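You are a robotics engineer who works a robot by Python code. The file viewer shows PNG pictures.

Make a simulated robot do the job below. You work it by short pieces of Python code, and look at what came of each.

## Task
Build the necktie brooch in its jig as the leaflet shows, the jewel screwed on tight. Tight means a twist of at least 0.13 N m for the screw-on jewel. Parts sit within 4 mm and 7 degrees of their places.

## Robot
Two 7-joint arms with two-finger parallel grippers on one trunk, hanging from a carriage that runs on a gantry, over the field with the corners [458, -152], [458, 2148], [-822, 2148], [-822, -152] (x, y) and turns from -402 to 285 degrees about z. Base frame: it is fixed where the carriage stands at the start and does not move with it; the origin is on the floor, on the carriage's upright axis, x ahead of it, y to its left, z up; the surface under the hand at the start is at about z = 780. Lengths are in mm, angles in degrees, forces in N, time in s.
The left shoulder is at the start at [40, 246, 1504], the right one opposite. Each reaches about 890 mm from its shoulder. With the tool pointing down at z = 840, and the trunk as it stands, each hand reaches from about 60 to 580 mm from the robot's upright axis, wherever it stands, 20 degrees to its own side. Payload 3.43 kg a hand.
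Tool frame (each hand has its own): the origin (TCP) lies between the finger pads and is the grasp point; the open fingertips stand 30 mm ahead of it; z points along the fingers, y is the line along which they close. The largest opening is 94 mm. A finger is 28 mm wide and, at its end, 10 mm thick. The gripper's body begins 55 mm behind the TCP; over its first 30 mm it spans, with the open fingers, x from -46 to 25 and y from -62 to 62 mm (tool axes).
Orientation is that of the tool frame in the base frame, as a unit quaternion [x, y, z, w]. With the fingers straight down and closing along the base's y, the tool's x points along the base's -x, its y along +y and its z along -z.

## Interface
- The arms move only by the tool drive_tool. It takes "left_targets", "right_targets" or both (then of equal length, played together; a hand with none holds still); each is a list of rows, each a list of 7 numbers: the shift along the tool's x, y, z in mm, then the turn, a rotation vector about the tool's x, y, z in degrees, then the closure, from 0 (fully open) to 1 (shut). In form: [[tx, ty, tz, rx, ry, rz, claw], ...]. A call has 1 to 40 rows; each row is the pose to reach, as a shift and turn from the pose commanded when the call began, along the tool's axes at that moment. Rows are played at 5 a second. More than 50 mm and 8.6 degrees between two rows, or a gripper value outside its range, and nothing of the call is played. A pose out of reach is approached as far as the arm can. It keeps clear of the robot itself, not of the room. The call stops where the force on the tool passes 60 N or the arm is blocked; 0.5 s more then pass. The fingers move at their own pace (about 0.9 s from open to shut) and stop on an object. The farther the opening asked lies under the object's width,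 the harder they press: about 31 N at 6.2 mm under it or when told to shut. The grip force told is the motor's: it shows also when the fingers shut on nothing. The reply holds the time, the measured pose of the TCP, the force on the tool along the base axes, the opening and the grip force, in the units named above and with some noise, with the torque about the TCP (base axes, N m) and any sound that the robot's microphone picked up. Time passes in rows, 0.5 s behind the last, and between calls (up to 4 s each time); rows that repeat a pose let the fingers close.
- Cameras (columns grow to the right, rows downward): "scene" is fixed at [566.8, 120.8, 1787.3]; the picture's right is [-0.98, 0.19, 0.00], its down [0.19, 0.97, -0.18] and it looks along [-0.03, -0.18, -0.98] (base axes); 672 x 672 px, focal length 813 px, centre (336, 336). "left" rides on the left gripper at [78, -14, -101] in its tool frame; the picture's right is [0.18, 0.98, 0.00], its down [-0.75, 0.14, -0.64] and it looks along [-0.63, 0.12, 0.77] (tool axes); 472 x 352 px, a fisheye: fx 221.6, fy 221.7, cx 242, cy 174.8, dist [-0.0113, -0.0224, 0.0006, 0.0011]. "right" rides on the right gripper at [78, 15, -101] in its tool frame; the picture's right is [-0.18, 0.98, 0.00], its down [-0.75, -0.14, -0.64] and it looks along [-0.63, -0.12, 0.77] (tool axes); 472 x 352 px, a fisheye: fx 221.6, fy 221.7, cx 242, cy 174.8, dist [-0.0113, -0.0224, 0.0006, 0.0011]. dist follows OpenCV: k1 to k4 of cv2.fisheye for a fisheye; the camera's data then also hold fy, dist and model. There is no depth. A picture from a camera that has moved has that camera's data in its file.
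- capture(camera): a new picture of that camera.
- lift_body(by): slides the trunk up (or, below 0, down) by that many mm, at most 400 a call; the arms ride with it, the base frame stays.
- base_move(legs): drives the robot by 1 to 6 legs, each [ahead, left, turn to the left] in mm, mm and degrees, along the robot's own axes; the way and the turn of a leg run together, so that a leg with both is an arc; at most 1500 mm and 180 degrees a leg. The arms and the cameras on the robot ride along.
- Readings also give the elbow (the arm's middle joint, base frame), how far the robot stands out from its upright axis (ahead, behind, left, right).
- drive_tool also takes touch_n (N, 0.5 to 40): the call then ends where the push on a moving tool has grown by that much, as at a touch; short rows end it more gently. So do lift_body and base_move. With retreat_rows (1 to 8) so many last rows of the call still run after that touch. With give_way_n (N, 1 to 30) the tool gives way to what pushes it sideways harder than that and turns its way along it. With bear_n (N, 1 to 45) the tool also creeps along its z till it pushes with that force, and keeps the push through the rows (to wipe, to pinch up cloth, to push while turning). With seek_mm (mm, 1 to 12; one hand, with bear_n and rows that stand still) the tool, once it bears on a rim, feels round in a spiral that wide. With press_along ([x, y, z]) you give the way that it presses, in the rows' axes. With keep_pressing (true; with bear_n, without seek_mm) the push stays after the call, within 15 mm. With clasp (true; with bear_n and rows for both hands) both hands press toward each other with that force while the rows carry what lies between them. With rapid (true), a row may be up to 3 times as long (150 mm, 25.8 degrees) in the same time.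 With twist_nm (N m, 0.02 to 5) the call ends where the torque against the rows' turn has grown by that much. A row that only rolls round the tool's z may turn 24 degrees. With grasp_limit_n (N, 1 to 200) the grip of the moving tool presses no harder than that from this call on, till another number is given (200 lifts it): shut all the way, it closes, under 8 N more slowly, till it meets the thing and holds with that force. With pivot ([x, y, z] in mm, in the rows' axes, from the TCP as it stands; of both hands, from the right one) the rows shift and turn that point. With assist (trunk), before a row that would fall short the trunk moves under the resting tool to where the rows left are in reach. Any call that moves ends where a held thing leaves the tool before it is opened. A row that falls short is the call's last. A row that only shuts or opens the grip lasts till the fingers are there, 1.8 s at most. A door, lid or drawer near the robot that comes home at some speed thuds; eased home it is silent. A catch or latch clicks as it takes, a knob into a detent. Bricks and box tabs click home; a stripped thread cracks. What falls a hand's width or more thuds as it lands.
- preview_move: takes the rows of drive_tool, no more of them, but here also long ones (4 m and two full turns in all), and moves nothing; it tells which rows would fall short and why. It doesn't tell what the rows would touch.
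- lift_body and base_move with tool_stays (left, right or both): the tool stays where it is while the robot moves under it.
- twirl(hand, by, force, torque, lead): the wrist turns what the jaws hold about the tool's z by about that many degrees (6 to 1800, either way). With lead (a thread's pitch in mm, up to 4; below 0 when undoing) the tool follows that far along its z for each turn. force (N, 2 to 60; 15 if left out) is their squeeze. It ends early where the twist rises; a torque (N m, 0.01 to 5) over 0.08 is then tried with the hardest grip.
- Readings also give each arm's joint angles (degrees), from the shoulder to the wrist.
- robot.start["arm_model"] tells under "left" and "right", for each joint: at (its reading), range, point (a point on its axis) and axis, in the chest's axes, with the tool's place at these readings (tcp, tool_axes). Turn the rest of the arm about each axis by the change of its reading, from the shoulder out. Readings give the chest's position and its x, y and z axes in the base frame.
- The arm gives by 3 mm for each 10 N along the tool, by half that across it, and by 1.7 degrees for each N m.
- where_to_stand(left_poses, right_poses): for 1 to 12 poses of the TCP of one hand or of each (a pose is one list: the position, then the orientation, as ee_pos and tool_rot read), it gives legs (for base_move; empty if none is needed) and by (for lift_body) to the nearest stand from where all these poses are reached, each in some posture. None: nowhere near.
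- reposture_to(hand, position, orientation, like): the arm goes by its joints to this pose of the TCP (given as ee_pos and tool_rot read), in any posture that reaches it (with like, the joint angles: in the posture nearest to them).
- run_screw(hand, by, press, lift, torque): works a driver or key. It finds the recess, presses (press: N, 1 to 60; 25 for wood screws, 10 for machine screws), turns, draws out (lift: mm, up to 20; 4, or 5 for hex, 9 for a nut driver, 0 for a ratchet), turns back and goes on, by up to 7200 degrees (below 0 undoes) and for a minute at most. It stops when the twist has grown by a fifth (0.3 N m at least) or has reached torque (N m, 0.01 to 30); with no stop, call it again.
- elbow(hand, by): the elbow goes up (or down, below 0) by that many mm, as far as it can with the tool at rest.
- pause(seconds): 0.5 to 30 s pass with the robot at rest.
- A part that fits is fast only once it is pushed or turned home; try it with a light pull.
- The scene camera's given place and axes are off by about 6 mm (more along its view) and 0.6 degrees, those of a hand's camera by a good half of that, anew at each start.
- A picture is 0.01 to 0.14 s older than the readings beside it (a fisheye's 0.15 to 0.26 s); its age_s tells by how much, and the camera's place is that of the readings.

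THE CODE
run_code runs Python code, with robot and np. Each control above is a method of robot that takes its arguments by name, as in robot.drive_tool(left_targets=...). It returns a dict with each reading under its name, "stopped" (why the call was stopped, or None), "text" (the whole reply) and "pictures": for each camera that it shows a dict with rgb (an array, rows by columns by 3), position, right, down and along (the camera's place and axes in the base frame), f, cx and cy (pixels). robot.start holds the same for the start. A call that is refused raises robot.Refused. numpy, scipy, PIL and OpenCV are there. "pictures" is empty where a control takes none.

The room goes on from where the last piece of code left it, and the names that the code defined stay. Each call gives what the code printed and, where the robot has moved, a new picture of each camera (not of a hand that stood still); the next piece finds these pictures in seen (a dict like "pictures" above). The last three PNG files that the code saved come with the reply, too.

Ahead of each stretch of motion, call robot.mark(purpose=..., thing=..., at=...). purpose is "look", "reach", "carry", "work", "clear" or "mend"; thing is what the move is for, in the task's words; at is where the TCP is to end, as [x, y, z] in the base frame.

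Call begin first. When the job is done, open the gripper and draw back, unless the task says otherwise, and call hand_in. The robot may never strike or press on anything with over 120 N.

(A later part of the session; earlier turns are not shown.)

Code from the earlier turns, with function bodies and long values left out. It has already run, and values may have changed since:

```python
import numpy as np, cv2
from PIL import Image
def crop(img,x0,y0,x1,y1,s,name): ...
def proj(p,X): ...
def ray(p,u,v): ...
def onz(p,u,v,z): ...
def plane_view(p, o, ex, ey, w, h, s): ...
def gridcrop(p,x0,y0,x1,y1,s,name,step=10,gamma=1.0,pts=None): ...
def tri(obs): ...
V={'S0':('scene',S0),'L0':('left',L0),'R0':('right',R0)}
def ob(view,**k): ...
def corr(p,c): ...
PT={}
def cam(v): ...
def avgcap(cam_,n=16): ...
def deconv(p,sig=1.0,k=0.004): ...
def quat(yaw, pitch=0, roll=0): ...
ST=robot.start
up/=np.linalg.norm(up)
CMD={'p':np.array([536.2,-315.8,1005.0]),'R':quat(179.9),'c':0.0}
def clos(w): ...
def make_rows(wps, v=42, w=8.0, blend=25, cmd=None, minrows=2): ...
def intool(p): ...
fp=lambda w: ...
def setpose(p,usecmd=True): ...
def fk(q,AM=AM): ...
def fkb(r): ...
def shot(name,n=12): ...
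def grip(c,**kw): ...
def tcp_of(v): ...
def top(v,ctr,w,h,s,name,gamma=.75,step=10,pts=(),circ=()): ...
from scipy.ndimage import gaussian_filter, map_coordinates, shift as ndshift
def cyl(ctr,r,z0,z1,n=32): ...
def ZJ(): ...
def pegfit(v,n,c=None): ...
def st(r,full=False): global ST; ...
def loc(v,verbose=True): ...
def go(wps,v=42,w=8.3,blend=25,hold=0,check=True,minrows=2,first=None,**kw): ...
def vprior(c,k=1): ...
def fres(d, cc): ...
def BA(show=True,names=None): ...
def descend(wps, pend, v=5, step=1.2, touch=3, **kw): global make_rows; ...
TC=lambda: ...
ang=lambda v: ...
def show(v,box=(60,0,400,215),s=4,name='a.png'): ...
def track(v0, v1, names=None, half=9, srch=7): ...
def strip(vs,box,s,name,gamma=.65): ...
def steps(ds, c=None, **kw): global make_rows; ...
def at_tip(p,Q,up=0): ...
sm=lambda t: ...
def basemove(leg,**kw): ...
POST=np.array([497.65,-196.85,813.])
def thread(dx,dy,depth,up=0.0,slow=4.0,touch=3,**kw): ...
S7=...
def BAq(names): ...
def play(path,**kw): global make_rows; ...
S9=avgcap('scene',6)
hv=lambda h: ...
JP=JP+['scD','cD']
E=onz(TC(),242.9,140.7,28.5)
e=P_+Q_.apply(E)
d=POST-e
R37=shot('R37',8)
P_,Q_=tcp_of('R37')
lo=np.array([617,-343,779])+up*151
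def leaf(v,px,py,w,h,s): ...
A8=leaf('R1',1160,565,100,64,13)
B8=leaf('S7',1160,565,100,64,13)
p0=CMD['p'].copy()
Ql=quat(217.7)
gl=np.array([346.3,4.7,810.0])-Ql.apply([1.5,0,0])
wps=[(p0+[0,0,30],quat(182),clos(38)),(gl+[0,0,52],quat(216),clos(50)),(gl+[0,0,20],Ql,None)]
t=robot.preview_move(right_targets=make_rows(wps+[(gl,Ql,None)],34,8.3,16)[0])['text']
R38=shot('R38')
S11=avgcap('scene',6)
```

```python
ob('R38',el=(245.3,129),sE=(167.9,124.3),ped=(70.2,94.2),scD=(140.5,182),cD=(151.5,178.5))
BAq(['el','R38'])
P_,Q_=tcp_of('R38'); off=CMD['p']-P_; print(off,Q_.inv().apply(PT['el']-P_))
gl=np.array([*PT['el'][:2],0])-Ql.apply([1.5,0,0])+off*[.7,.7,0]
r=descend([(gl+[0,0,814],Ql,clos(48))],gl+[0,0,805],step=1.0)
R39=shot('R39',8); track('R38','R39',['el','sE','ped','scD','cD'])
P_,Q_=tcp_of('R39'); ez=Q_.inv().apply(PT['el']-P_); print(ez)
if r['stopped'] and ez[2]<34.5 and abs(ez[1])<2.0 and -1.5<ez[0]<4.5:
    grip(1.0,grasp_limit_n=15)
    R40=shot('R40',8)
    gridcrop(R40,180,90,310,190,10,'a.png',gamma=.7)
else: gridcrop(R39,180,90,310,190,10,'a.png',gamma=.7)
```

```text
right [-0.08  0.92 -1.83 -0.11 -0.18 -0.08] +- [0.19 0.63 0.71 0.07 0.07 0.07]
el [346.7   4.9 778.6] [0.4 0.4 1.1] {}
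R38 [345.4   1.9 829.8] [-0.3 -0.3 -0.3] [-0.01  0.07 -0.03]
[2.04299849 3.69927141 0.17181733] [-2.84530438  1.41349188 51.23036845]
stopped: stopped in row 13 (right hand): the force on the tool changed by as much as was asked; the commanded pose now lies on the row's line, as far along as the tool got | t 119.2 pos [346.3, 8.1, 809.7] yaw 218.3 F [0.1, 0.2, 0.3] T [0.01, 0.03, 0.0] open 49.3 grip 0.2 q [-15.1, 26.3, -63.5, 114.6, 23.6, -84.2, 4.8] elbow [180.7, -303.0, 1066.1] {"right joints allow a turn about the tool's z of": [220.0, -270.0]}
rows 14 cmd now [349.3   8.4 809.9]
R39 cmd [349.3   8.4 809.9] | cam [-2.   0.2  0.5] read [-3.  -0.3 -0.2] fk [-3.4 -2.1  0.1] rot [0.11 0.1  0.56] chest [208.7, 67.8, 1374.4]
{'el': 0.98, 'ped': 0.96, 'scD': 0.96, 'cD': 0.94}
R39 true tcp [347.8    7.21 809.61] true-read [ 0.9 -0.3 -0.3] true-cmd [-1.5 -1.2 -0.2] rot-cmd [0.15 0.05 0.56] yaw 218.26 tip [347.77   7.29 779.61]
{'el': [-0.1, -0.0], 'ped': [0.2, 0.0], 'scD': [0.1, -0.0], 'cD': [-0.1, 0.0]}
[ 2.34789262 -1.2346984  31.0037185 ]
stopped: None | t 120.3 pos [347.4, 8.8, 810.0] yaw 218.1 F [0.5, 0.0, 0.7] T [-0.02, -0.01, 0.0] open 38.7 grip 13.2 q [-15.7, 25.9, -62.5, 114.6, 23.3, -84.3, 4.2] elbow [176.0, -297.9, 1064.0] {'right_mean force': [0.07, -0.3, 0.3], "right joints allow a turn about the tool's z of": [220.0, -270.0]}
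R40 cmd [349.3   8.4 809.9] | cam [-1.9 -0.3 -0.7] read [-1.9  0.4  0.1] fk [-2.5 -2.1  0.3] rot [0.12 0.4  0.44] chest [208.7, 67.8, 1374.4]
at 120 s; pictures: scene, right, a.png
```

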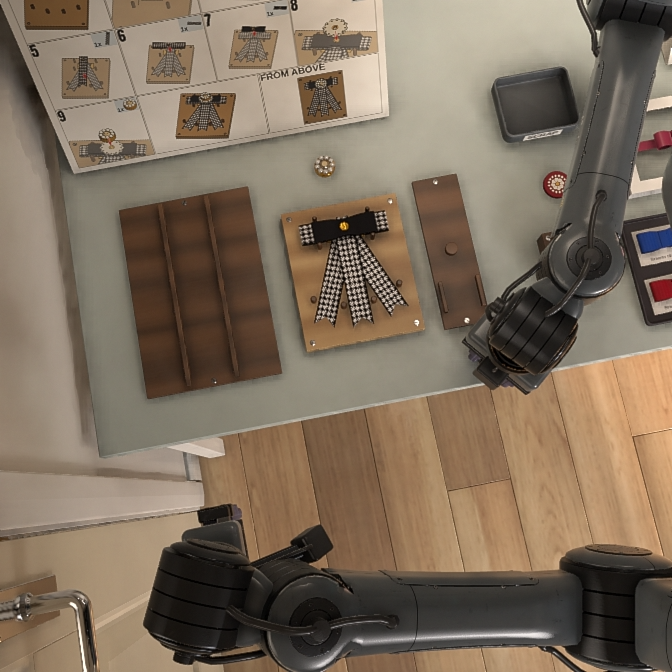

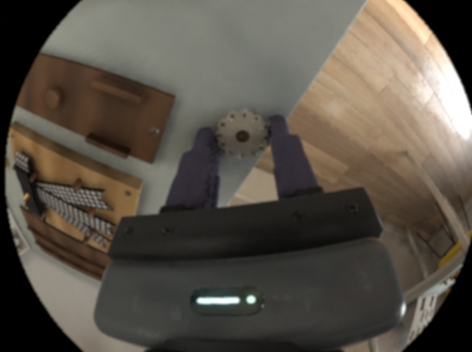

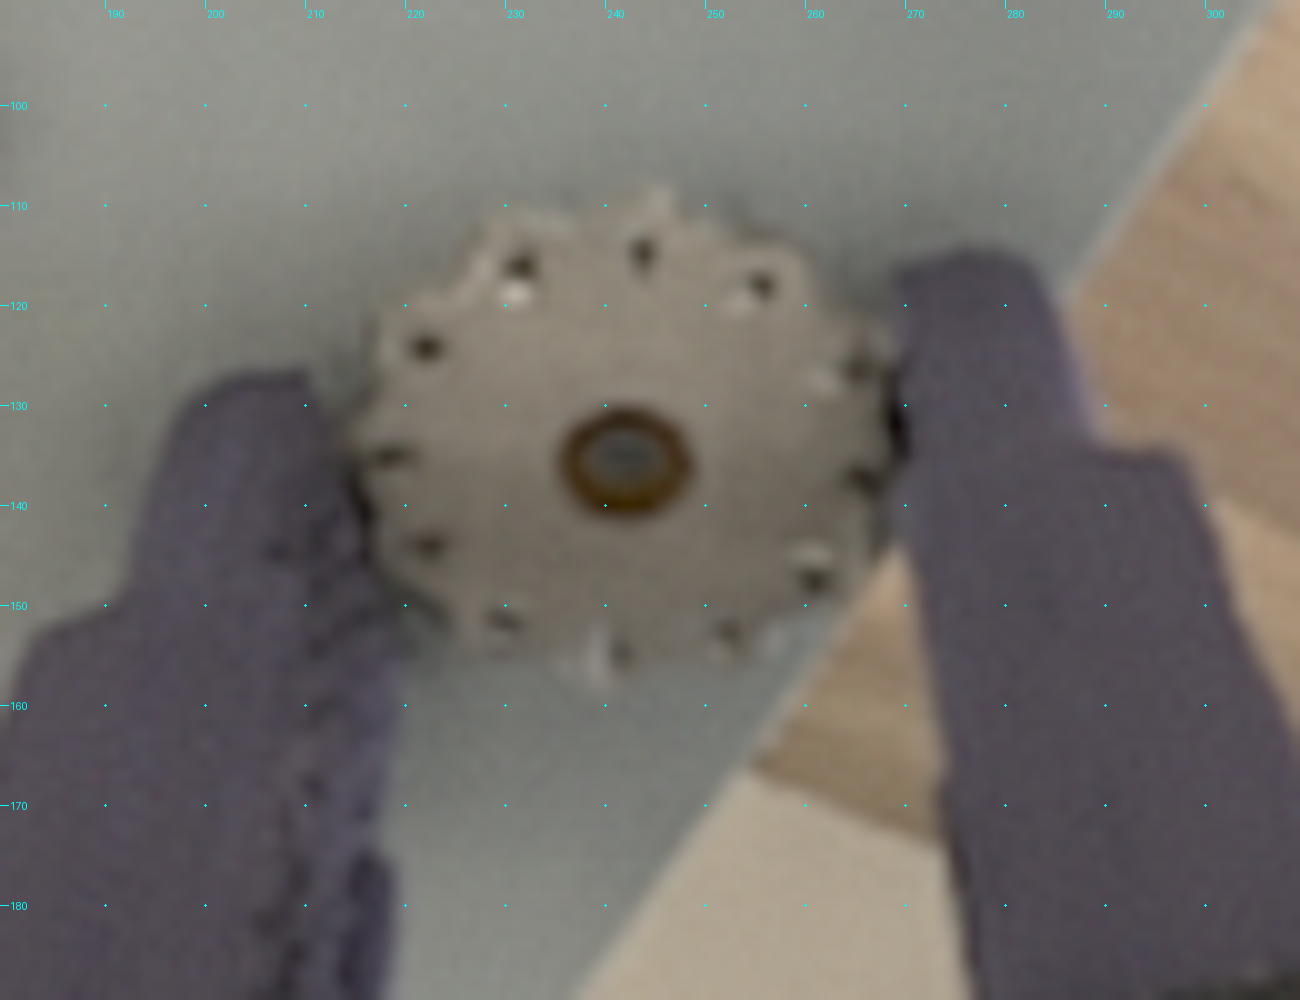

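```python
def holes(c,ctr,z,r0=16.2,ph=None,tool=False,s=8):
    a=plane_view(c,[ctr[0],ctr[1],z],[1,0,0],[0,1,0],48,48,s).astype(float).mean(2)
    g=gaussian_filter(a,2.0*s)-gaussian_filter(a,.7*s)
    if ph is None:
        sc_=[sum(map_coordinates(g,[[(24+r0*np.sin(t))*s],[(24+r0*np.cos(t))*s]],order=1)[0] for t in np.radians(p+30*np.arange(12))) for p in range(30)]; ph=np.argmax(sc_)
    pts=[]
    for t in np.radians(ph+30*np.arange(12)):
        i,j=int((24+r0*np.cos(t))*s),int((24+r0*np.sin(t))*s); w=g[j-12:j+13,i-12:i+13]; w=np.clip(w-.6*w.max(),0,None); yy,xx=np.mgrid[-12:13,-12:13]
        pts.append([(i+.5+(w*xx).sum()/w.sum())/s-24+ctr[0],(j+.5+(w*yy).sum()/w.sum())/s-24+ctr[1]])
    pts=np.array(pts); m=pts.mean(0); zc=((pts-m)@[1,1j]*np.exp(-1j*np.radians(30*np.arange(12)))); return m.round(2),round(abs(zc.mean()),3),round(np.degrees(np.angle(zc.mean())),1),round(np.abs(zc-zc.mean()).mean(),2)
for v in ('S0','S4','S6','S8','S9','S10'): print(v,holes(cam(v),[346,4.8],776.5))
for v in ('R38','R39'): print(v,holes(cam(v),[347.5,5.6],776.5))
def toolcam(p): t=TC(); t['rgb']=p['rgb']; return t
for z in (31,32,33,34): print(z,holes(toolcam(R40),onz(TC(),242.2,135.7,z),z),onz(TC(),242.2,135.7,z).round(2))
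E=onz(TC(),242.2,135.7,32.5); phs=holes(toolcam(R40),E,32.5)[2]
yl=210+phs-0.4; print(yl)
Q=quat(yl); tgt=np.array([POST[0],POST[1],852.0])-Q.apply([E[0],E[1],0])+[.3,.3,0]; print(tgt)
robot.mark(purpose='carry',thing='lace rosette onto the post',at=(tgt-[0,0,10]).tolist())
p0=CMD['p'].copy()
go([(p0+[3,-5,48],None,None),(tgt+[0,0,14],Q,None),(tgt,Q,None)],v=28,blend=20,hold=2)
R41=shot('R41'); S12=avgcap('scene',8); V['S12']=('scene',S12)
show('R41',box=(90,0,440,215))
gridcrop(R41,180,90,310,190,10,'b.png',gamma=.7,pts=proj(cam('R41'),np.array([POST])))
top('S12',[498,-197,820],140,60,9,'c.png',pts=[POST[:2]],circ=[(POST[0],POST[1],16.15)])
```

```text
S0 (array([345.83,   5.26]), np.float64(16.09), np.float64(22.8), np.float64(0.18))
S4 (array([345.83,   5.29]), np.float64(16.113), np.float64(22.8), np.float64(0.2))
S6 (array([345.85,   5.28]), np.float64(16.113), np.float64(22.8), np.float64(0.22))
S8 (array([345.86,   5.27]), np.float64(16.108), np.float64(22.8), np.float64(0.2))
S9 (array([345.85,   5.26]), np.float64(16.115), np.float64(22.9), np.float64(0.22))
S10 (array([345.85,   5.29]), np.float64(16.113), np.float64(22.8), np.float64(0.21))
R38 (array([347.33,   5.71]), np.float64(16.392), np.float64(22.8), np.float64(0.25))
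R39 (array([347.29,   5.53]), np.float64(16.321), np.float64(22.9), np.float64(0.31))
31 (array([2.9 , 0.51]), np.float64(16.351), np.float64(14.4), np.float64(0.47)) [ 3.04  0.14 31.  ]
32 (array([2.33, 0.4 ]), np.float64(16.473), np.float64(14.4), np.float64(0.47)) [2.48e+00 3.00e-02 3.20e+01]
33 (array([1.77, 0.28]), np.float64(16.583), np.float64(14.4), np.float64(0.47)) [ 1.91 -0.08 33.  ]
34 (array([1.21, 0.17]), np.float64(16.689), np.float64(14.4), np.float64(0.46)) [ 1.34 -0.19 34.  ]
224.0
[ 499.50650432 -195.00569938  852.        ]
stopped: None | t 123.4 pos [496.5, -195.1, 851.5] yaw 224.3 F [0.3, 0.3, 0.0] T [0.0, -0.01, 0.0] open 38.7 grip 13.9 q [-24.2, 2.1, -2.1, 117.4, 18.5, -93.5, -60.0] elbow [141.3, -190.0, 1052.7] {'right_mean force': [-0.09, -0.11, -0.21], "right joints allow a turn about the tool's z of": [270.0, -150.0]}
rows 15 fk-cmd [-2.2 -1.8 -0.5]
R41 cmd [ 499.5 -195.   852. ] | cam [-0.6 -0.  -1.9] read [-3.  -0.1 -0.5] fk [-2.2 -1.8 -0.5] rot [0.07 0.23 0.38] chest [208.7, 67.7, 1374.4]
at 123 s; pictures: scene, right, a.png, b.png, c.png
```

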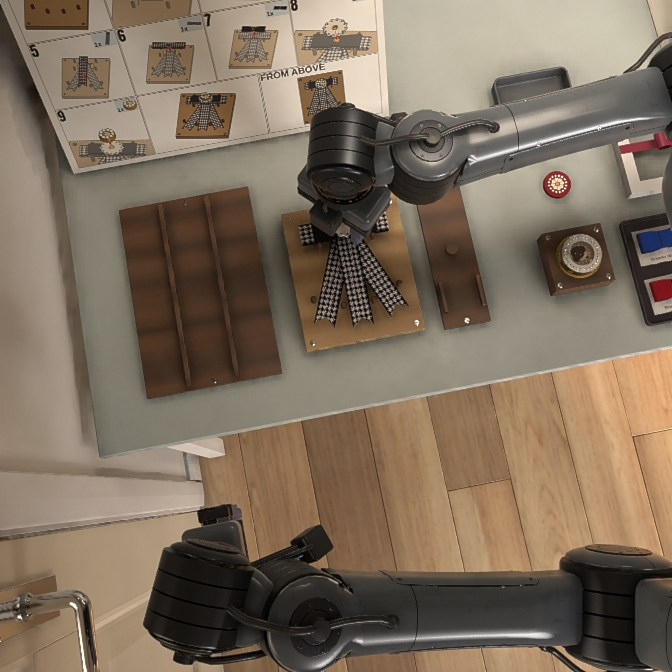

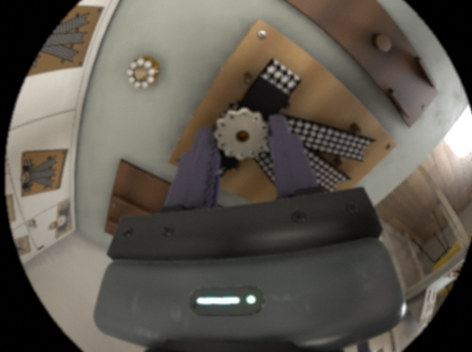

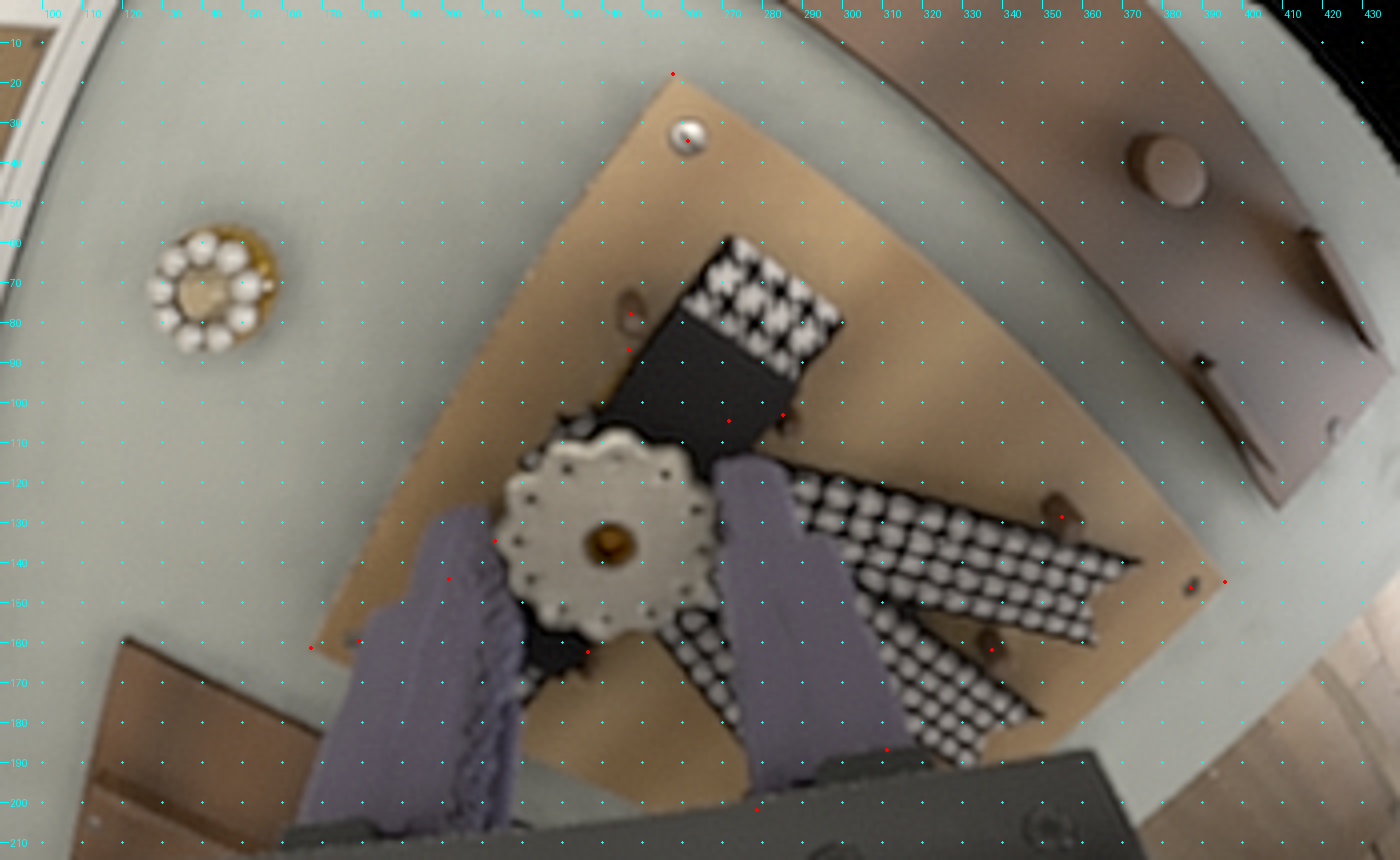

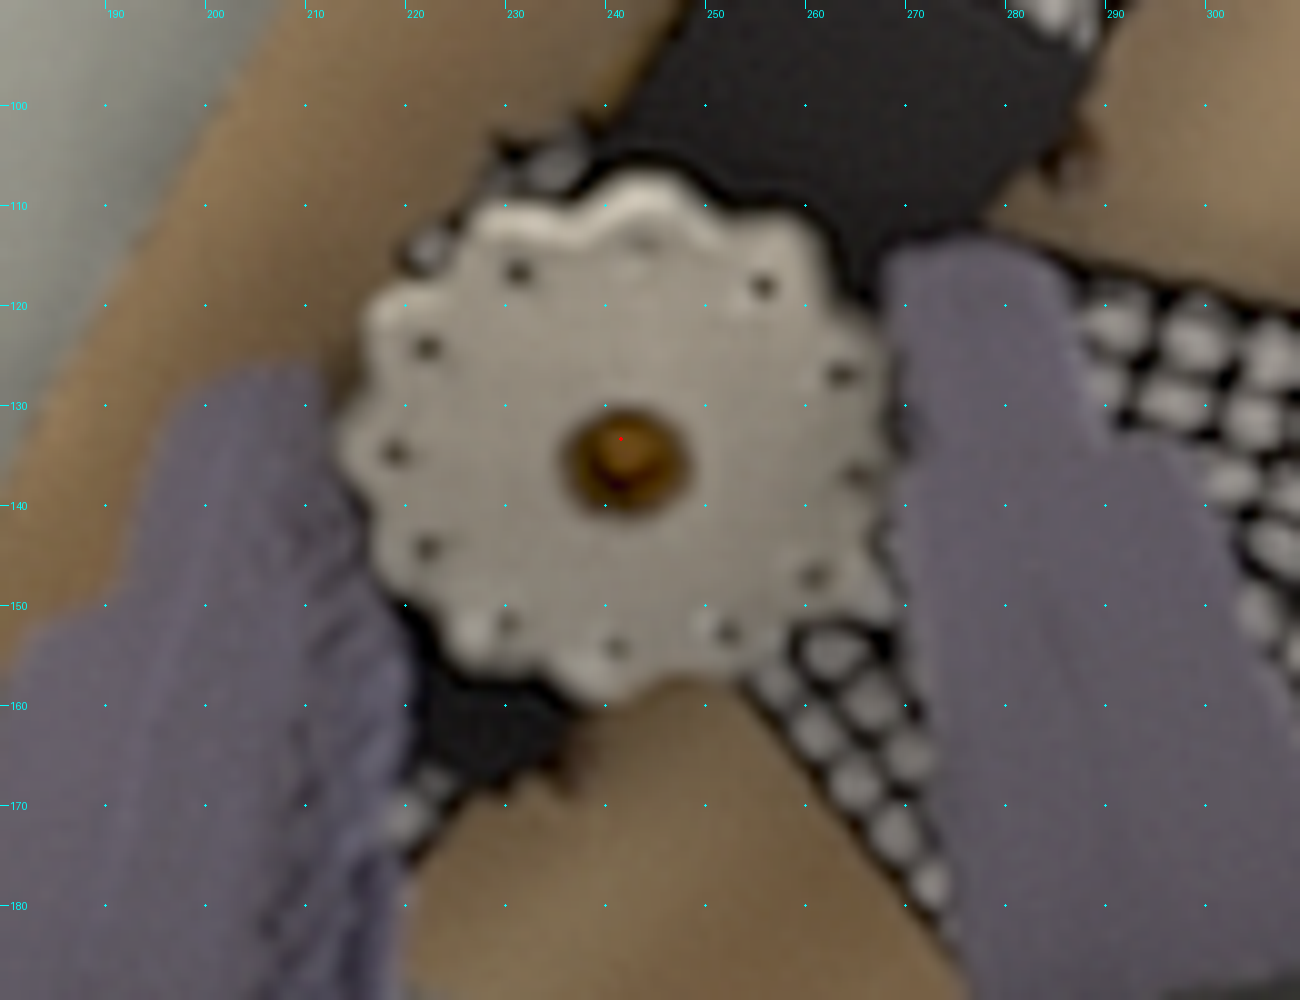

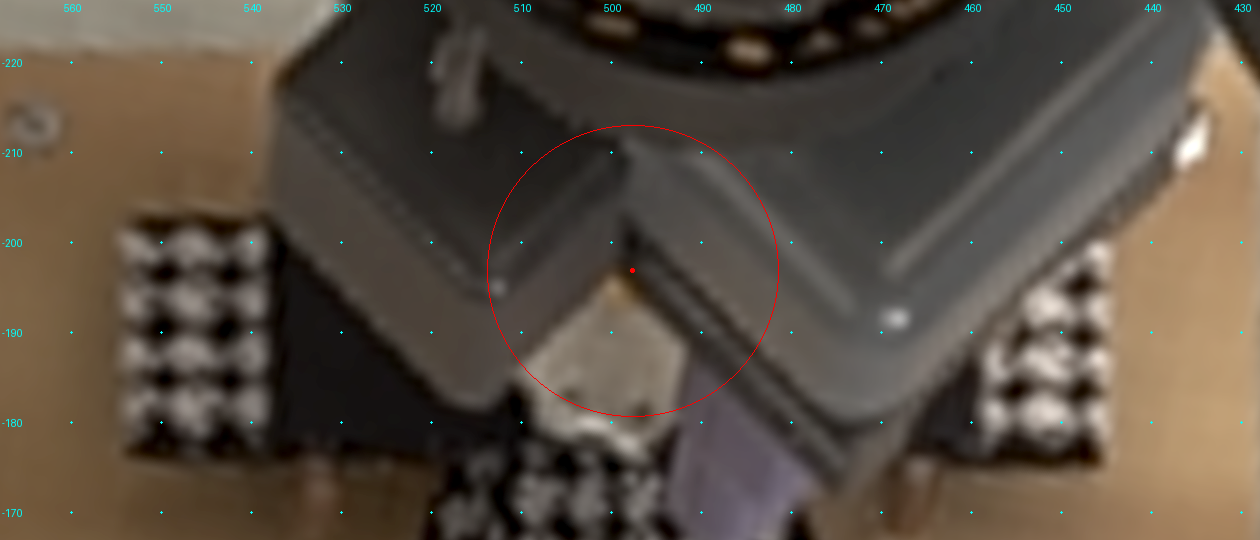

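```python
ob('R41',scB=(261.6,33.5),cB=(257.6,17.3),cA=(166.5,161.3),scD=(387.4,146),cD=(395.6,144.6),pg2=(247.2,78),jew=(139.4,73),trB=(120.7,158.2),ped=(383.5,42.7))
loc('R41'); P_,Q_=tcp_of('R41'); E=onz(TC(),242.2,135.8,31.2); e=P_+Q_.apply(E); print('eyelet',e,POST-e)
print(tri([(cam(v),*uv) for v,uv in (('R37',(242.5,147.3)),('R32',(243.3,149)),('R27',(231.3,100.5)),('R22',(218.5,53)),('R14',(218.8,39.2)),('R15',(215.8,38.3)),('R41',(242.2,134.3)))]))
d=POST-e
assert np.abs(d[:2]).max()<2.8
r=thread(d[0]-.2,d[1]-.3,P_[2]-837,up=-max(0,P_[2]-850),slow=6)
R42=shot('R42',8); track('R41','R42',JP+['jew'])
P_,Q_=tcp_of('R42'); print('eyelet',P_+Q_.apply(E))
gridcrop(R42,180,90,310,190,10,'b.png',gamma=.7,pts=proj(cam('R42'),np.array([POST])))
```

```text
R41 true tcp [ 498.21 -195.45  851.24] true-read [ 0.3  0.3 -0.1] true-cmd [-1.3 -0.4 -0.8] rot-cmd [0.12 0.1  0.45] yaw 224.45 tip [ 498.15 -195.39  821.24]
{'scB': [-0.1, 0.6], 'cA': [0.5, -0.4], 'cB': [0.2, 0.0], 'pg2': [0.1, -0.6], 'jew': [-0.1, 0.2], 'trB': [-0.5, 0.1], 'ped': [-1.1, -0.2], 'scD': [0.0, 0.2], 'cD': [0.2, 0.1]}
eyelet [ 496.0469158  -197.31040618  820.03930167] [ 1.6030842   0.46040618 -7.03930167]
(array([ 498.19048754, -196.70630414,  813.72431432]), [[-0.3, -1.2], [0.2, 1.0], [-0.2, 0.6], [-0.5, -0.6], [-0.0, 0.6], [-0.1, 1.0], [-1.0, -0.3]])
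stopped: stopped in row 13 (right hand): the force on the tool changed by as much as was asked; the commanded pose now lies on the row's line, as far along as the tool got | t 126.6 pos [499.3, -194.9, 839.9] yaw 224.3 F [-0.1, 0.7, 0.3] T [-0.02, -0.01, 0.03] open 38.7 grip 13.2 q [-23.8, 1.3, -1.7, 115.4, 18.2, -91.8, -60.4] elbow [141.3, -182.8, 1053.7] {"right joints allow a turn about the tool's z of": [270.0, -160.0]}
rows 14 cmd now [ 500.9 -194.8  840.3]
R42 cmd [ 500.9 -194.8  840.3] | cam [ 0.1 -0.4 -1. ] read [-1.6 -0.1 -0.4] fk [-1.6 -1.2  0.3] rot [0.07 0.21 0.39] chest [208.8, 67.8, 1374.4]
{'scB': 0.98, 'cA': 0.98, 'cB': 0.98, 'pg2': 0.97, 'jew': 0.96, 'scD': 0.98, 'cD': 0.99}
R42 true tcp [ 500.05 -194.53  840.03] true-read [ 0.1  0.9 -0.1] true-cmd [-0.9  0.3 -0.3] rot-cmd [0.11 0.28 0.43] yaw 224.43 tip [ 499.91 -194.47  810.03]
{'scB': [-0.2, 0.6], 'cA': [0.6, -0.2], 'cB': [0.3, -0.2], 'pg2': [0.1, -0.4], 'jew': [-0.7, 0.3], 'scD': [-0.2, 0.2], 'cD': [0.0, 0.0]}
eyelet [ 497.79690618 -196.39297951  808.83625777]
at 127 s; pictures: scene, right, b.png
```

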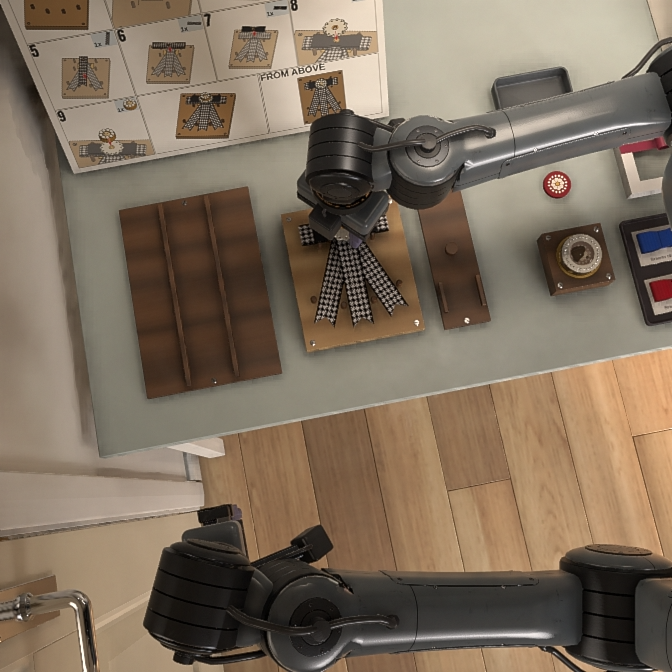

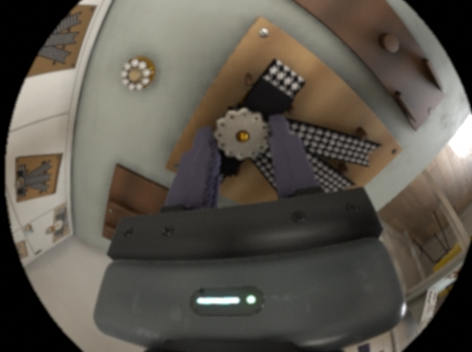

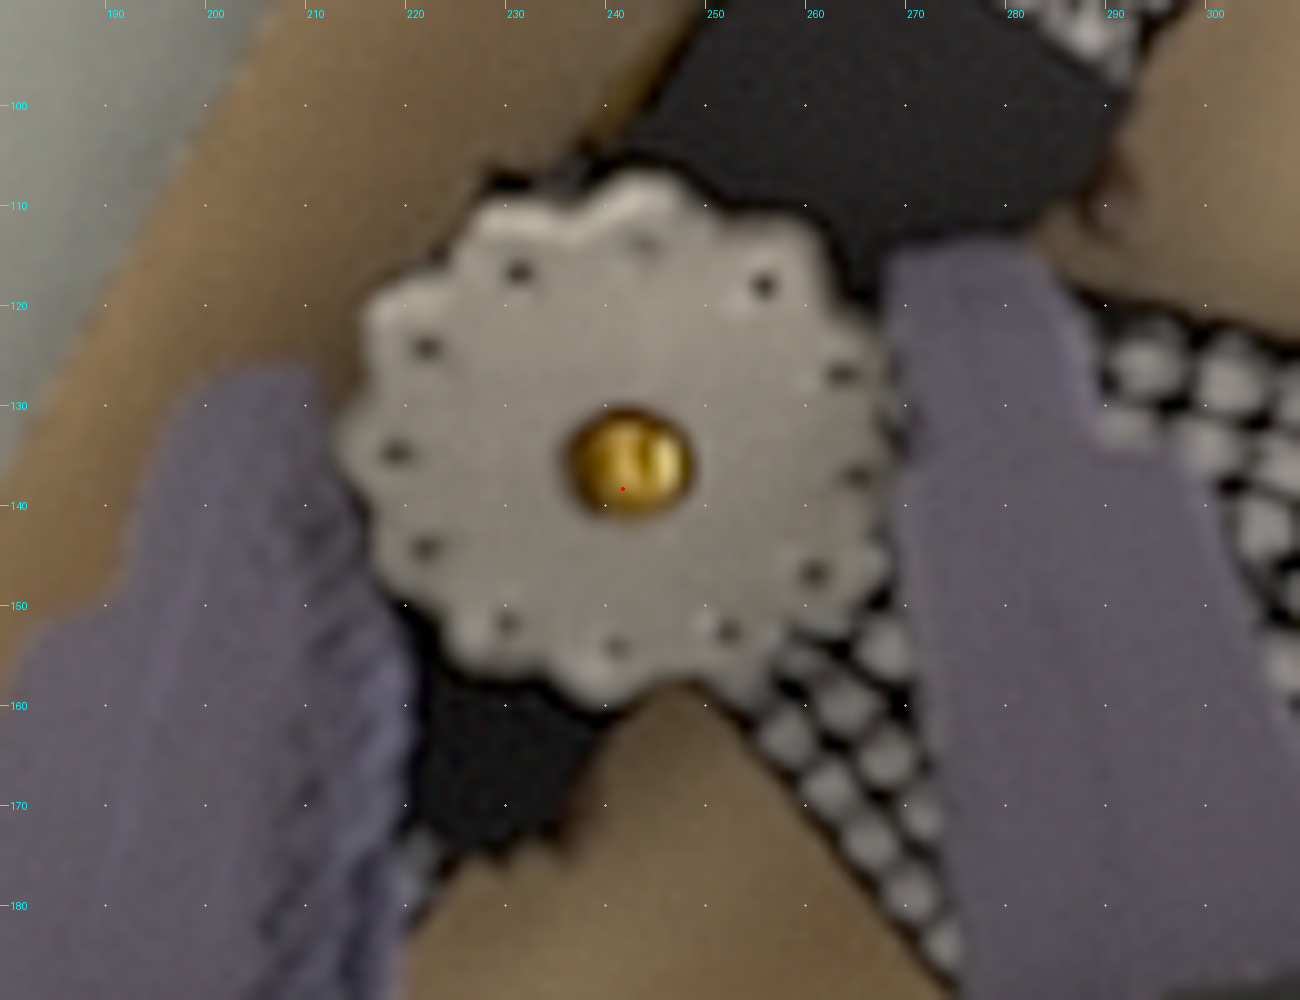

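```python
BAq(['jew'])
robot.mark(purpose='clear',thing='lace rosette',at=CMD['p'].tolist())
steps([[0,0,0.8]],c=clos(48))
assert ST['right_opening']>43
Qj=quat(224); gj=np.array([*PT['jew'][:2],811.0])+[1.0,.2,0]
robot.mark(purpose='reach',thing='screw-on jewel',at=gj.tolist())
p0=CMD['p'].copy()
go([(p0+[0,0,22],None,None),(gj+[0,0,48],Qj,clos(42)),(gj+[0,0,25],Qj,None)],v=22,blend=14,hold=2)
R43=shot('R43'); S13=avgcap('scene',6); V['S13']=('scene',S13)
gridcrop(R43,90,0,440,215,4,'a.png',gamma=.8,pts=proj(cam('R43'),np.array([PT[k] for k in JP+['jew','trB','tsA','sD']])))
gridcrop(R43,205,100,285,170,14,'b.png',gamma=.8,step=5)
top('S13',[498,-170,806],160,120,7,'c.png',pts=[POST[:2]])
```

```text
right [-0.14  0.97 -1.81 -0.1  -0.16 -0.07] +- [0.18 0.63 0.71 0.06 0.07 0.07]
jew [ 504.8 -289.1  789.2] [0.3 0.3 1. ] {}
stopped: None | t 127.3 pos [499.2, -194.9, 839.8] yaw 224.3 F [-0.5, -0.1, 0.5] T [-0.01, 0.0, -0.04] open 47.7 grip 0.0 q [-23.8, 1.3, -1.7, 115.4, 18.3, -91.8, -60.4] elbow [141.3, -182.8, 1053.7] {"right joints allow a turn about the tool's z of": [270.0, -160.0]}
rows 1 fk-cmd [-1.7 -1.3 -0.5]
stopped: None | t 129.4 pos [504.1, -287.1, 837.5] yaw 224.3 F [0.0, 0.8, 0.1] T [0.01, 0.01, -0.02] open 41.5 grip 0.0 q [-18.3, -5.9, 18.4, 111.4, 14.7, -92.5, -78.3] elbow [168.8, -153.1, 1043.0] {'right_mean force': [-0.04, 0.14, -0.47], "right joints allow a turn about the tool's z of": [290.0, -130.0]}
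rows 10 fk-cmd [-2.1 -0.5  0.8]
R43 cmd [ 505.8 -288.9  836. ] | cam [0.2 1.1 0. ] read [-1.7  1.8  1.5] fk [-2.1 -0.5  0.8] rot [0.25 0.13 0.44] chest [208.7, 67.8, 1374.4]
at 129 s; pictures: scene, right, a.png, b.png, c.png
```

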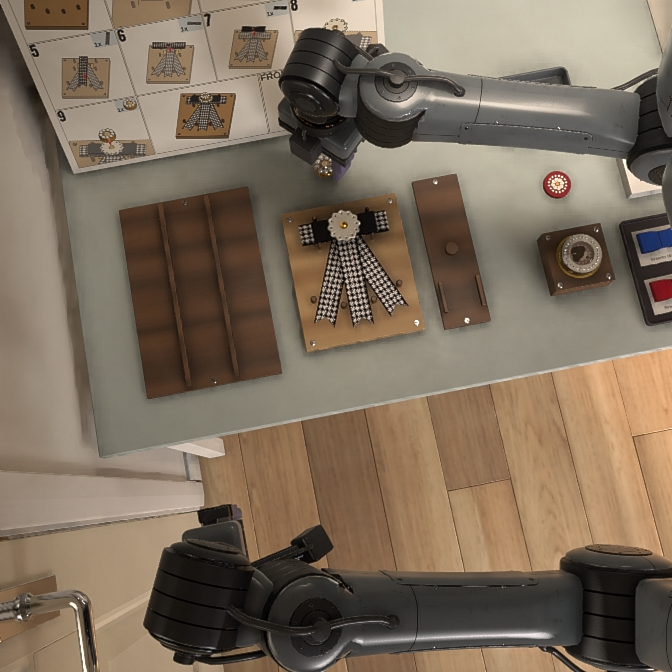

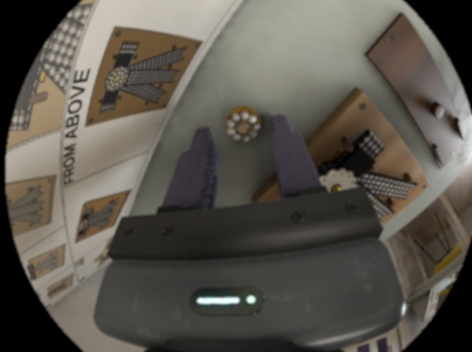

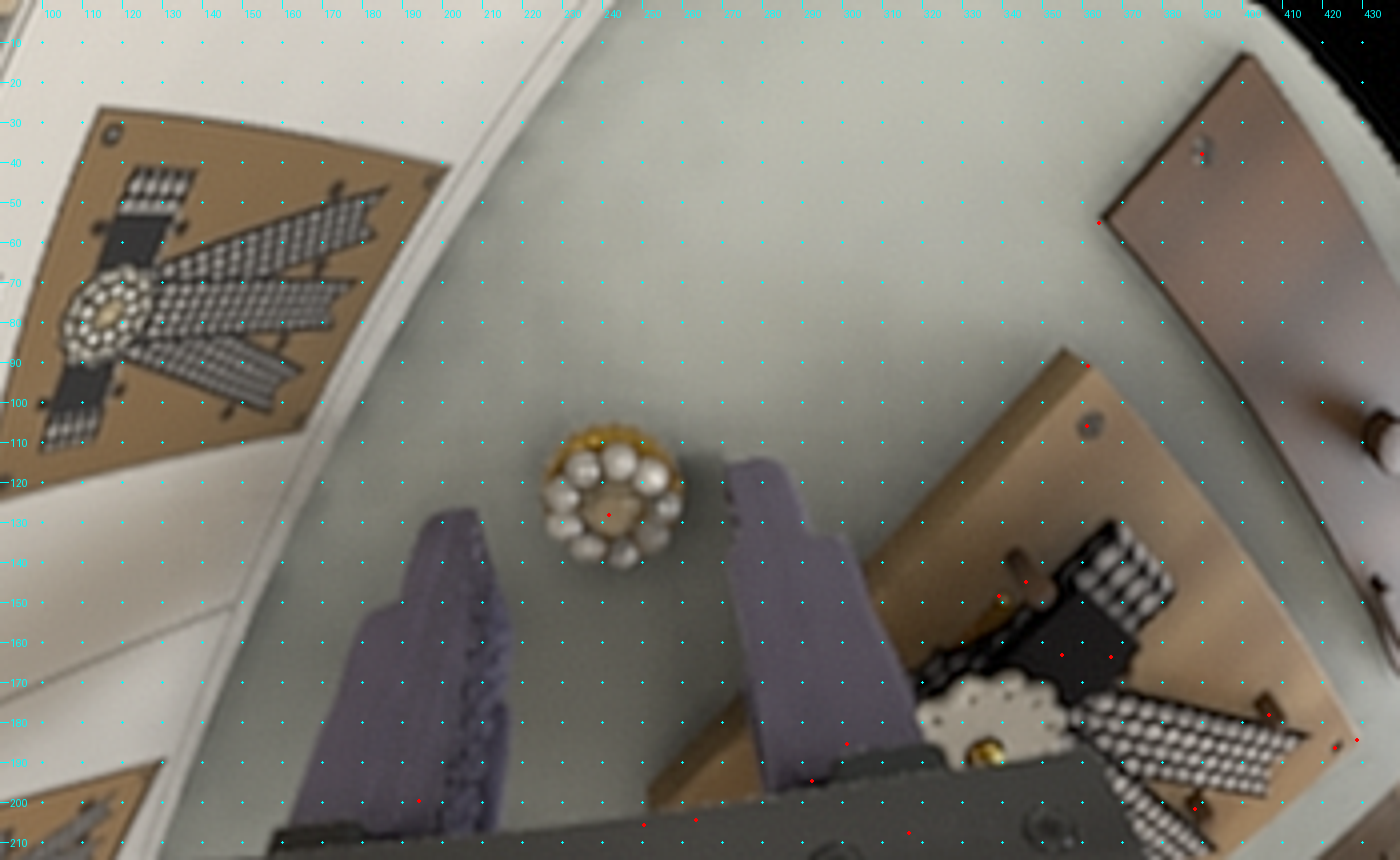

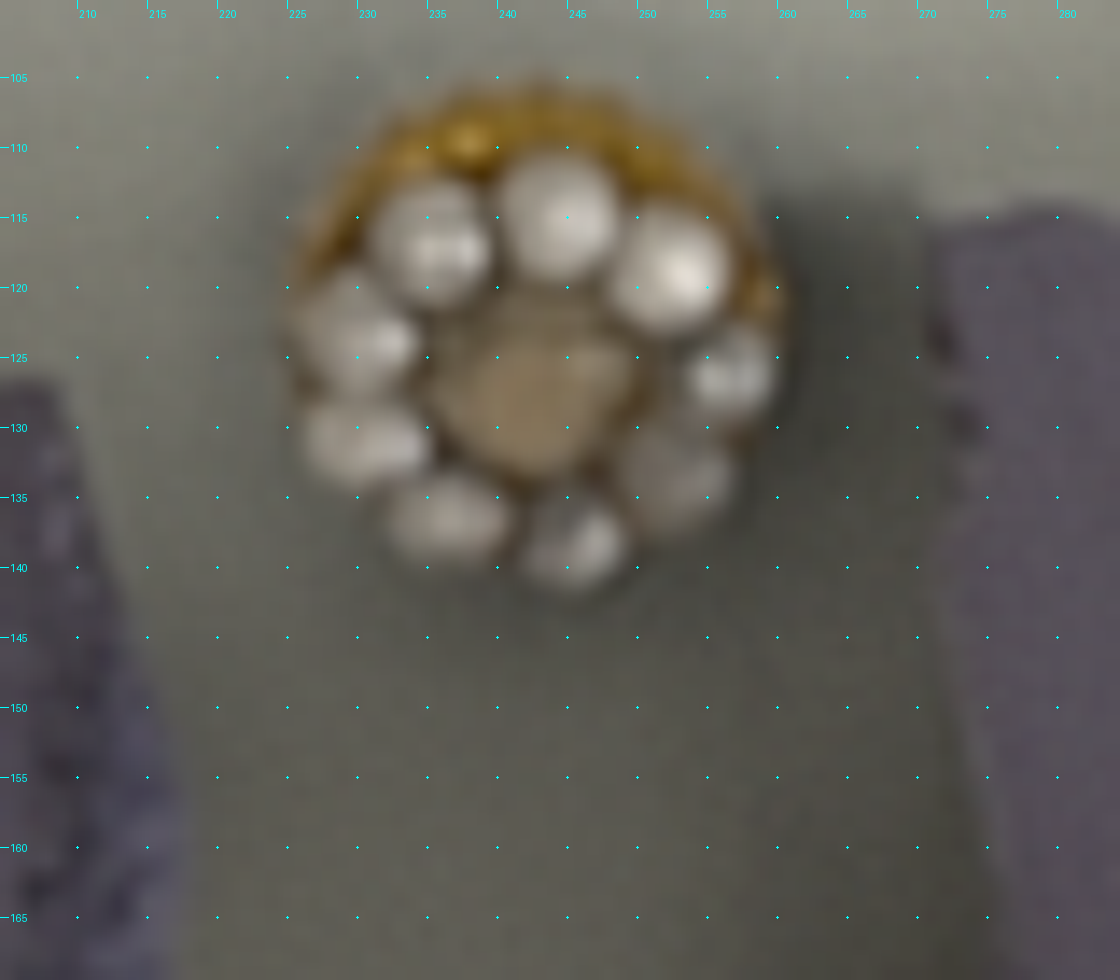

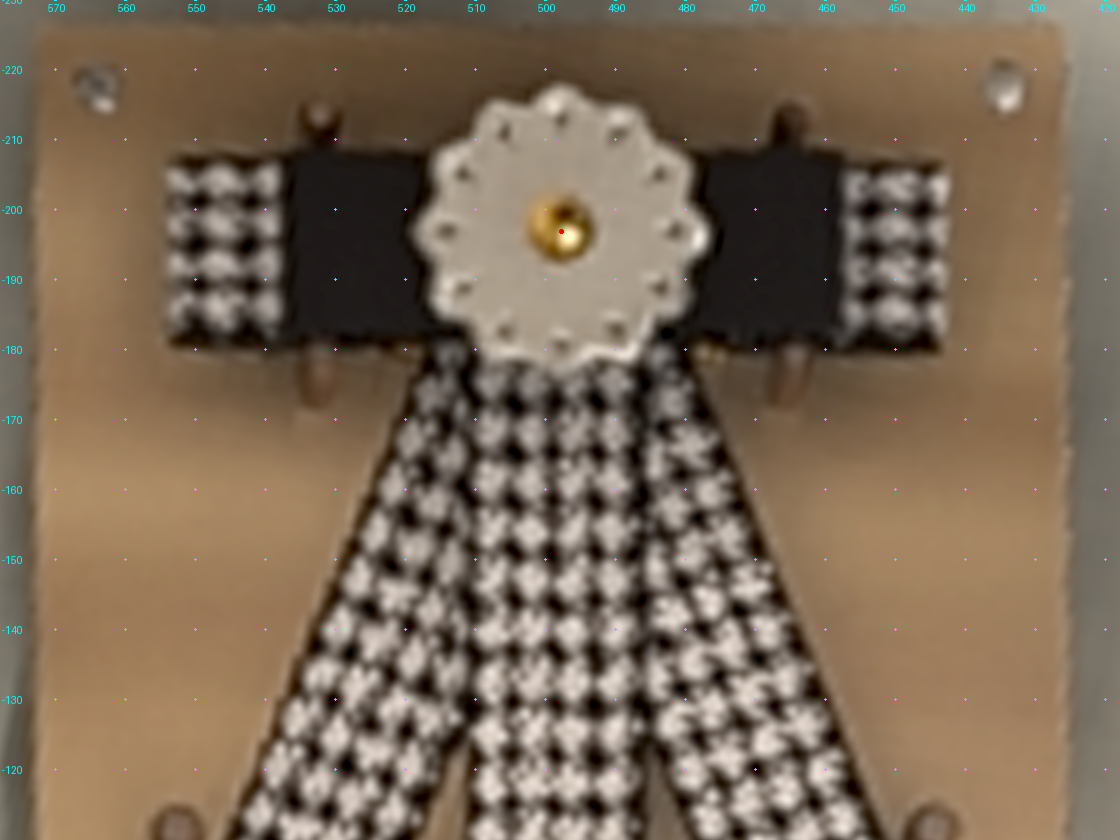

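```python
ob('R43',jew=(242.3,128.5),scB=(361.9,105.6),cB=(361.6,90.6),tsA=(364.4,54),sD=(389.8,37.3),scD=(423.8,186))
BAq(['jew','R43'])
P_,Q_=tcp_of('R43'); off=CMD['p']-P_; print(off,Q_.inv().apply(PT['jew']-P_))
Image.fromarray(np.hstack([np.array(top(v,[*PT['jew'][:2],775],40,40,11,None,step=5,circ=[(*PT['jew'][:2],13)])) for v in ('R43','R37','R32')])).save('c.png')
gj=np.array([*PT['jew'][:2],811.3])+off*[.8,.8,0]
r=go([(gj+[0,0,4],None,clos(36)),(gj,None,None)],v=5,hold=1,touch_n=4)
R44=shot('R44',8); track('R43','R44',['jew','scB','cB','tsA','sD'])
P_,Q_=tcp_of('R44'); ez=Q_.inv().apply(PT['jew']-P_); print(ez)
gridcrop(R44,195,105,295,185,12,'b.png',gamma=.7,step=5,pts=proj(TC(),np.array([[0,0,ez[2]]])))
```

```text
right [-0.14  0.98 -1.8  -0.1  -0.16 -0.07] +- [0.18 0.63 0.71 0.06 0.07 0.07]
jew [ 504.8 -289.   789.3] [0.2 0.3 1. ] {}
R43 [ 504.9 -288.8  836.4] [ 0.2 -0.3 -0.2] [ 0.03  0.04 -0.25]
[ 0.91383439 -0.110643   -0.4346773 ] [ 0.28115384 -0.36166089 47.09406041]
stopped: None | t 131.2 pos [504.6, -288.7, 811.8] yaw 224.3 F [-0.3, -0.1, -0.4] T [0.0, 0.0, 0.02] open 37.6 grip 0.1 q [-17.4, -7.1, 19.7, 107.1, 14.0, -88.5, -79.2] elbow [178.8, -143.5, 1046.8] {"right joints allow a turn about the tool's z of": [310.0, -170.0]}
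rows 8 fk-cmd [-1.7 -1.4  0.5]
R44 cmd [ 505.5 -289.1  811.3] | cam [ 0.3  1.4 -0.8] read [-0.9  0.4  0.5] fk [-1.7 -1.4  0.5] rot [0.24 0.14 0.43] chest [208.7, 67.7, 1374.4]
{'scB': 0.98, 'cB': 0.97, 'sD': 0.93, 'tsA': 0.99}
R44 true tcp [ 504.49 -288.98  811.04] true-read [-0.2  0.3 -0.4] true-cmd [-1.   0.1 -0.3] rot-cmd [0.26 0.24 0.18] yaw 224.18 tip [ 504.37 -288.85  781.04]
{'scB': [-0.4, -0.4], 'cB': [0.5, -0.1], 'sD': [0.2, 0.1], 'tsA': [-0.2, 0.5]}
[-0.17368459 -0.34940178 21.69849115]
at 131 s; pictures: scene, right, c.png, b.png
```

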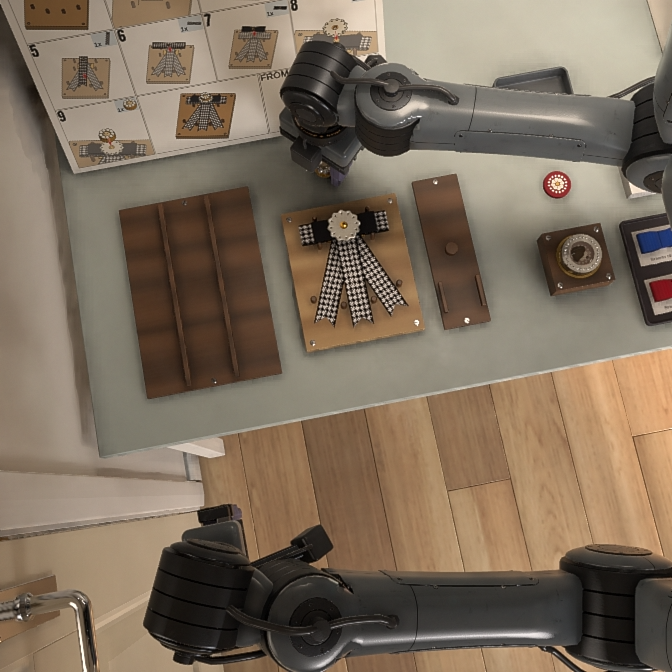

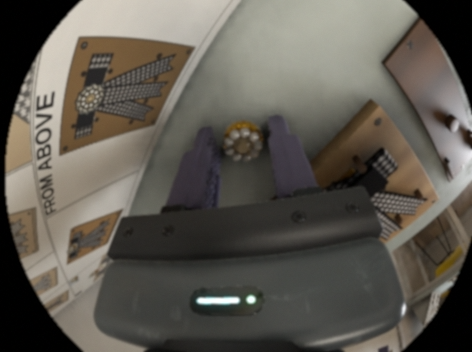

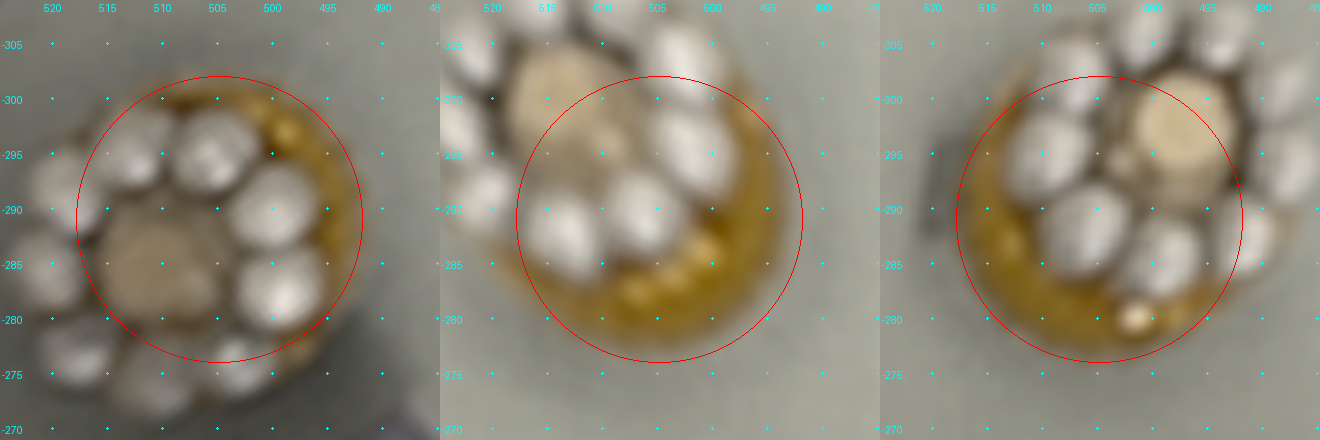

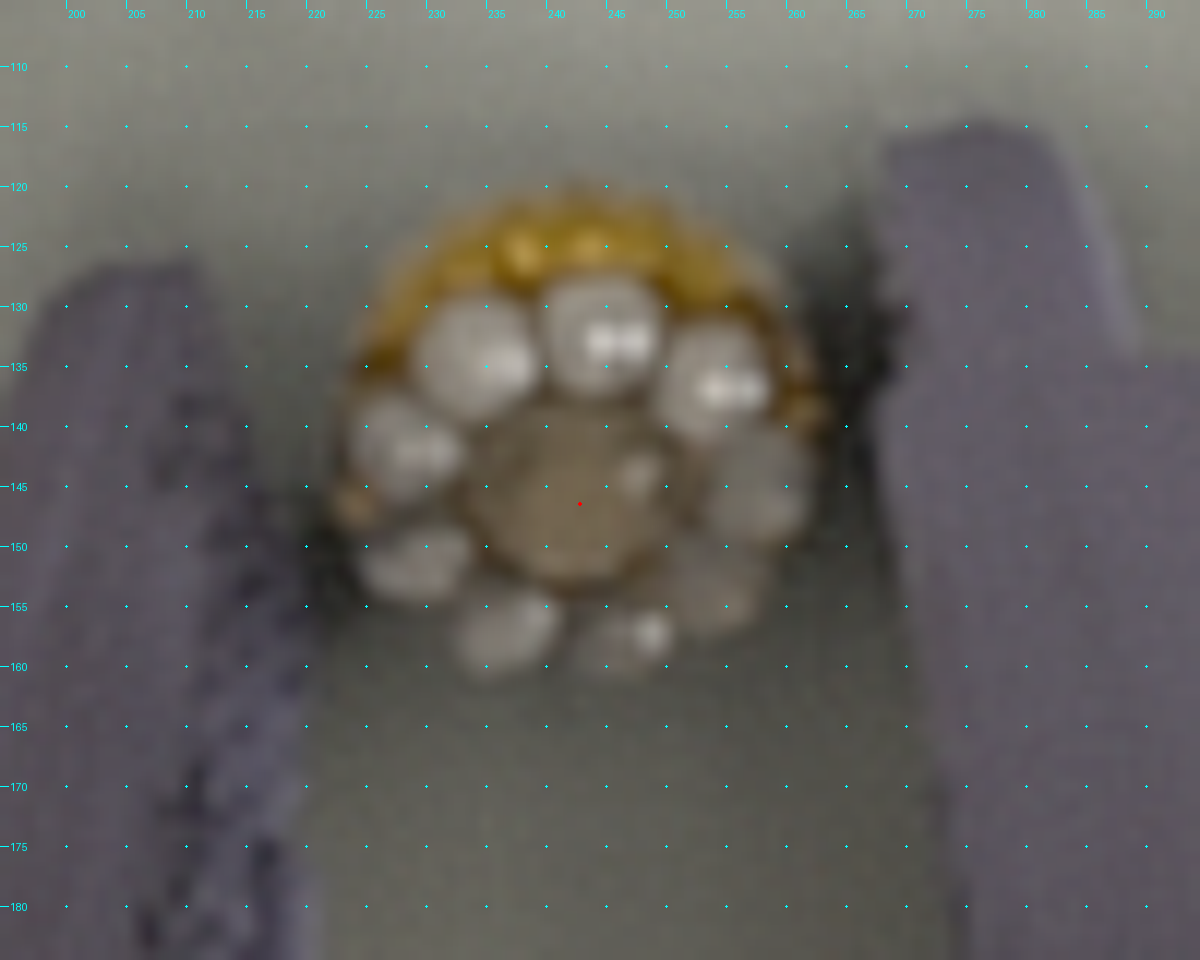

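```python
grip(1.0,grasp_limit_n=20)
assert 20<ST['right_opening']<29
POST=np.array([497.8,-196.6,813.5])
Q=quat(270); tgt=np.array([POST[0],POST[1],854.5])+[1.0,.3,0]
robot.mark(purpose='carry',thing='screw-on jewel onto the post',at=(tgt-[0,0,5]).tolist())
p0=CMD['p'].copy()
go([(p0+[0,4,52],quat(230),None),(tgt+[0,0,11],quat(268),None),(tgt,Q,None)],v=22,blend=18,hold=2)
R45=shot('R45'); S14=avgcap('scene',6); V['S14']=('scene',S14)
show('R45',box=(70,0,420,215))
gridcrop(R45,195,105,295,185,12,'b.png',gamma=.7,step=5,pts=proj(TC(),np.array([[0,0,21.7]])))
```

```text
stopped: None | t 132.6 pos [504.6, -288.6, 811.4] yaw 224.3 F [0.2, 0.6, 0.5] T [-0.01, 0.02, -0.01] open 26.3 grip 18.2 q [-17.4, -7.1, 19.7, 107.0, 14.0, -88.4, -79.2] elbow [178.8, -143.5, 1046.8] {'right_mean force': [0.07, 0.12, 0.11], "right joints allow a turn about the tool's z of": [310.0, -170.0]}
stopped: None | t 135.1 pos [497.4, -196.7, 855.4] yaw 270.4 F [-0.6, -0.2, 0.0] T [-0.01, 0.02, 0.03] open 26.3 grip 17.7 q [-24.4, -3.4, 5.8, 118.2, -2.6, -94.0, -94.3] elbow [139.5, -158.3, 1052.6] {'right_mean force': [-0.12, -0.27, -0.11], "right joints allow a turn about the tool's z of": [310.0, -100.0]}
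rows 12 fk-cmd [-2.  -1.6  0.3]
R45 cmd [ 498.8 -196.3  854.5] | cam [-0.7  0.2 -1. ] read [-1.4 -0.4  0.9] fk [-2.  -1.6  0.3] rot [0.54 0.33 0.41] chest [208.7, 67.7, 1374.4]
at 135 s; pictures: scene, right, a.png, b.png
```

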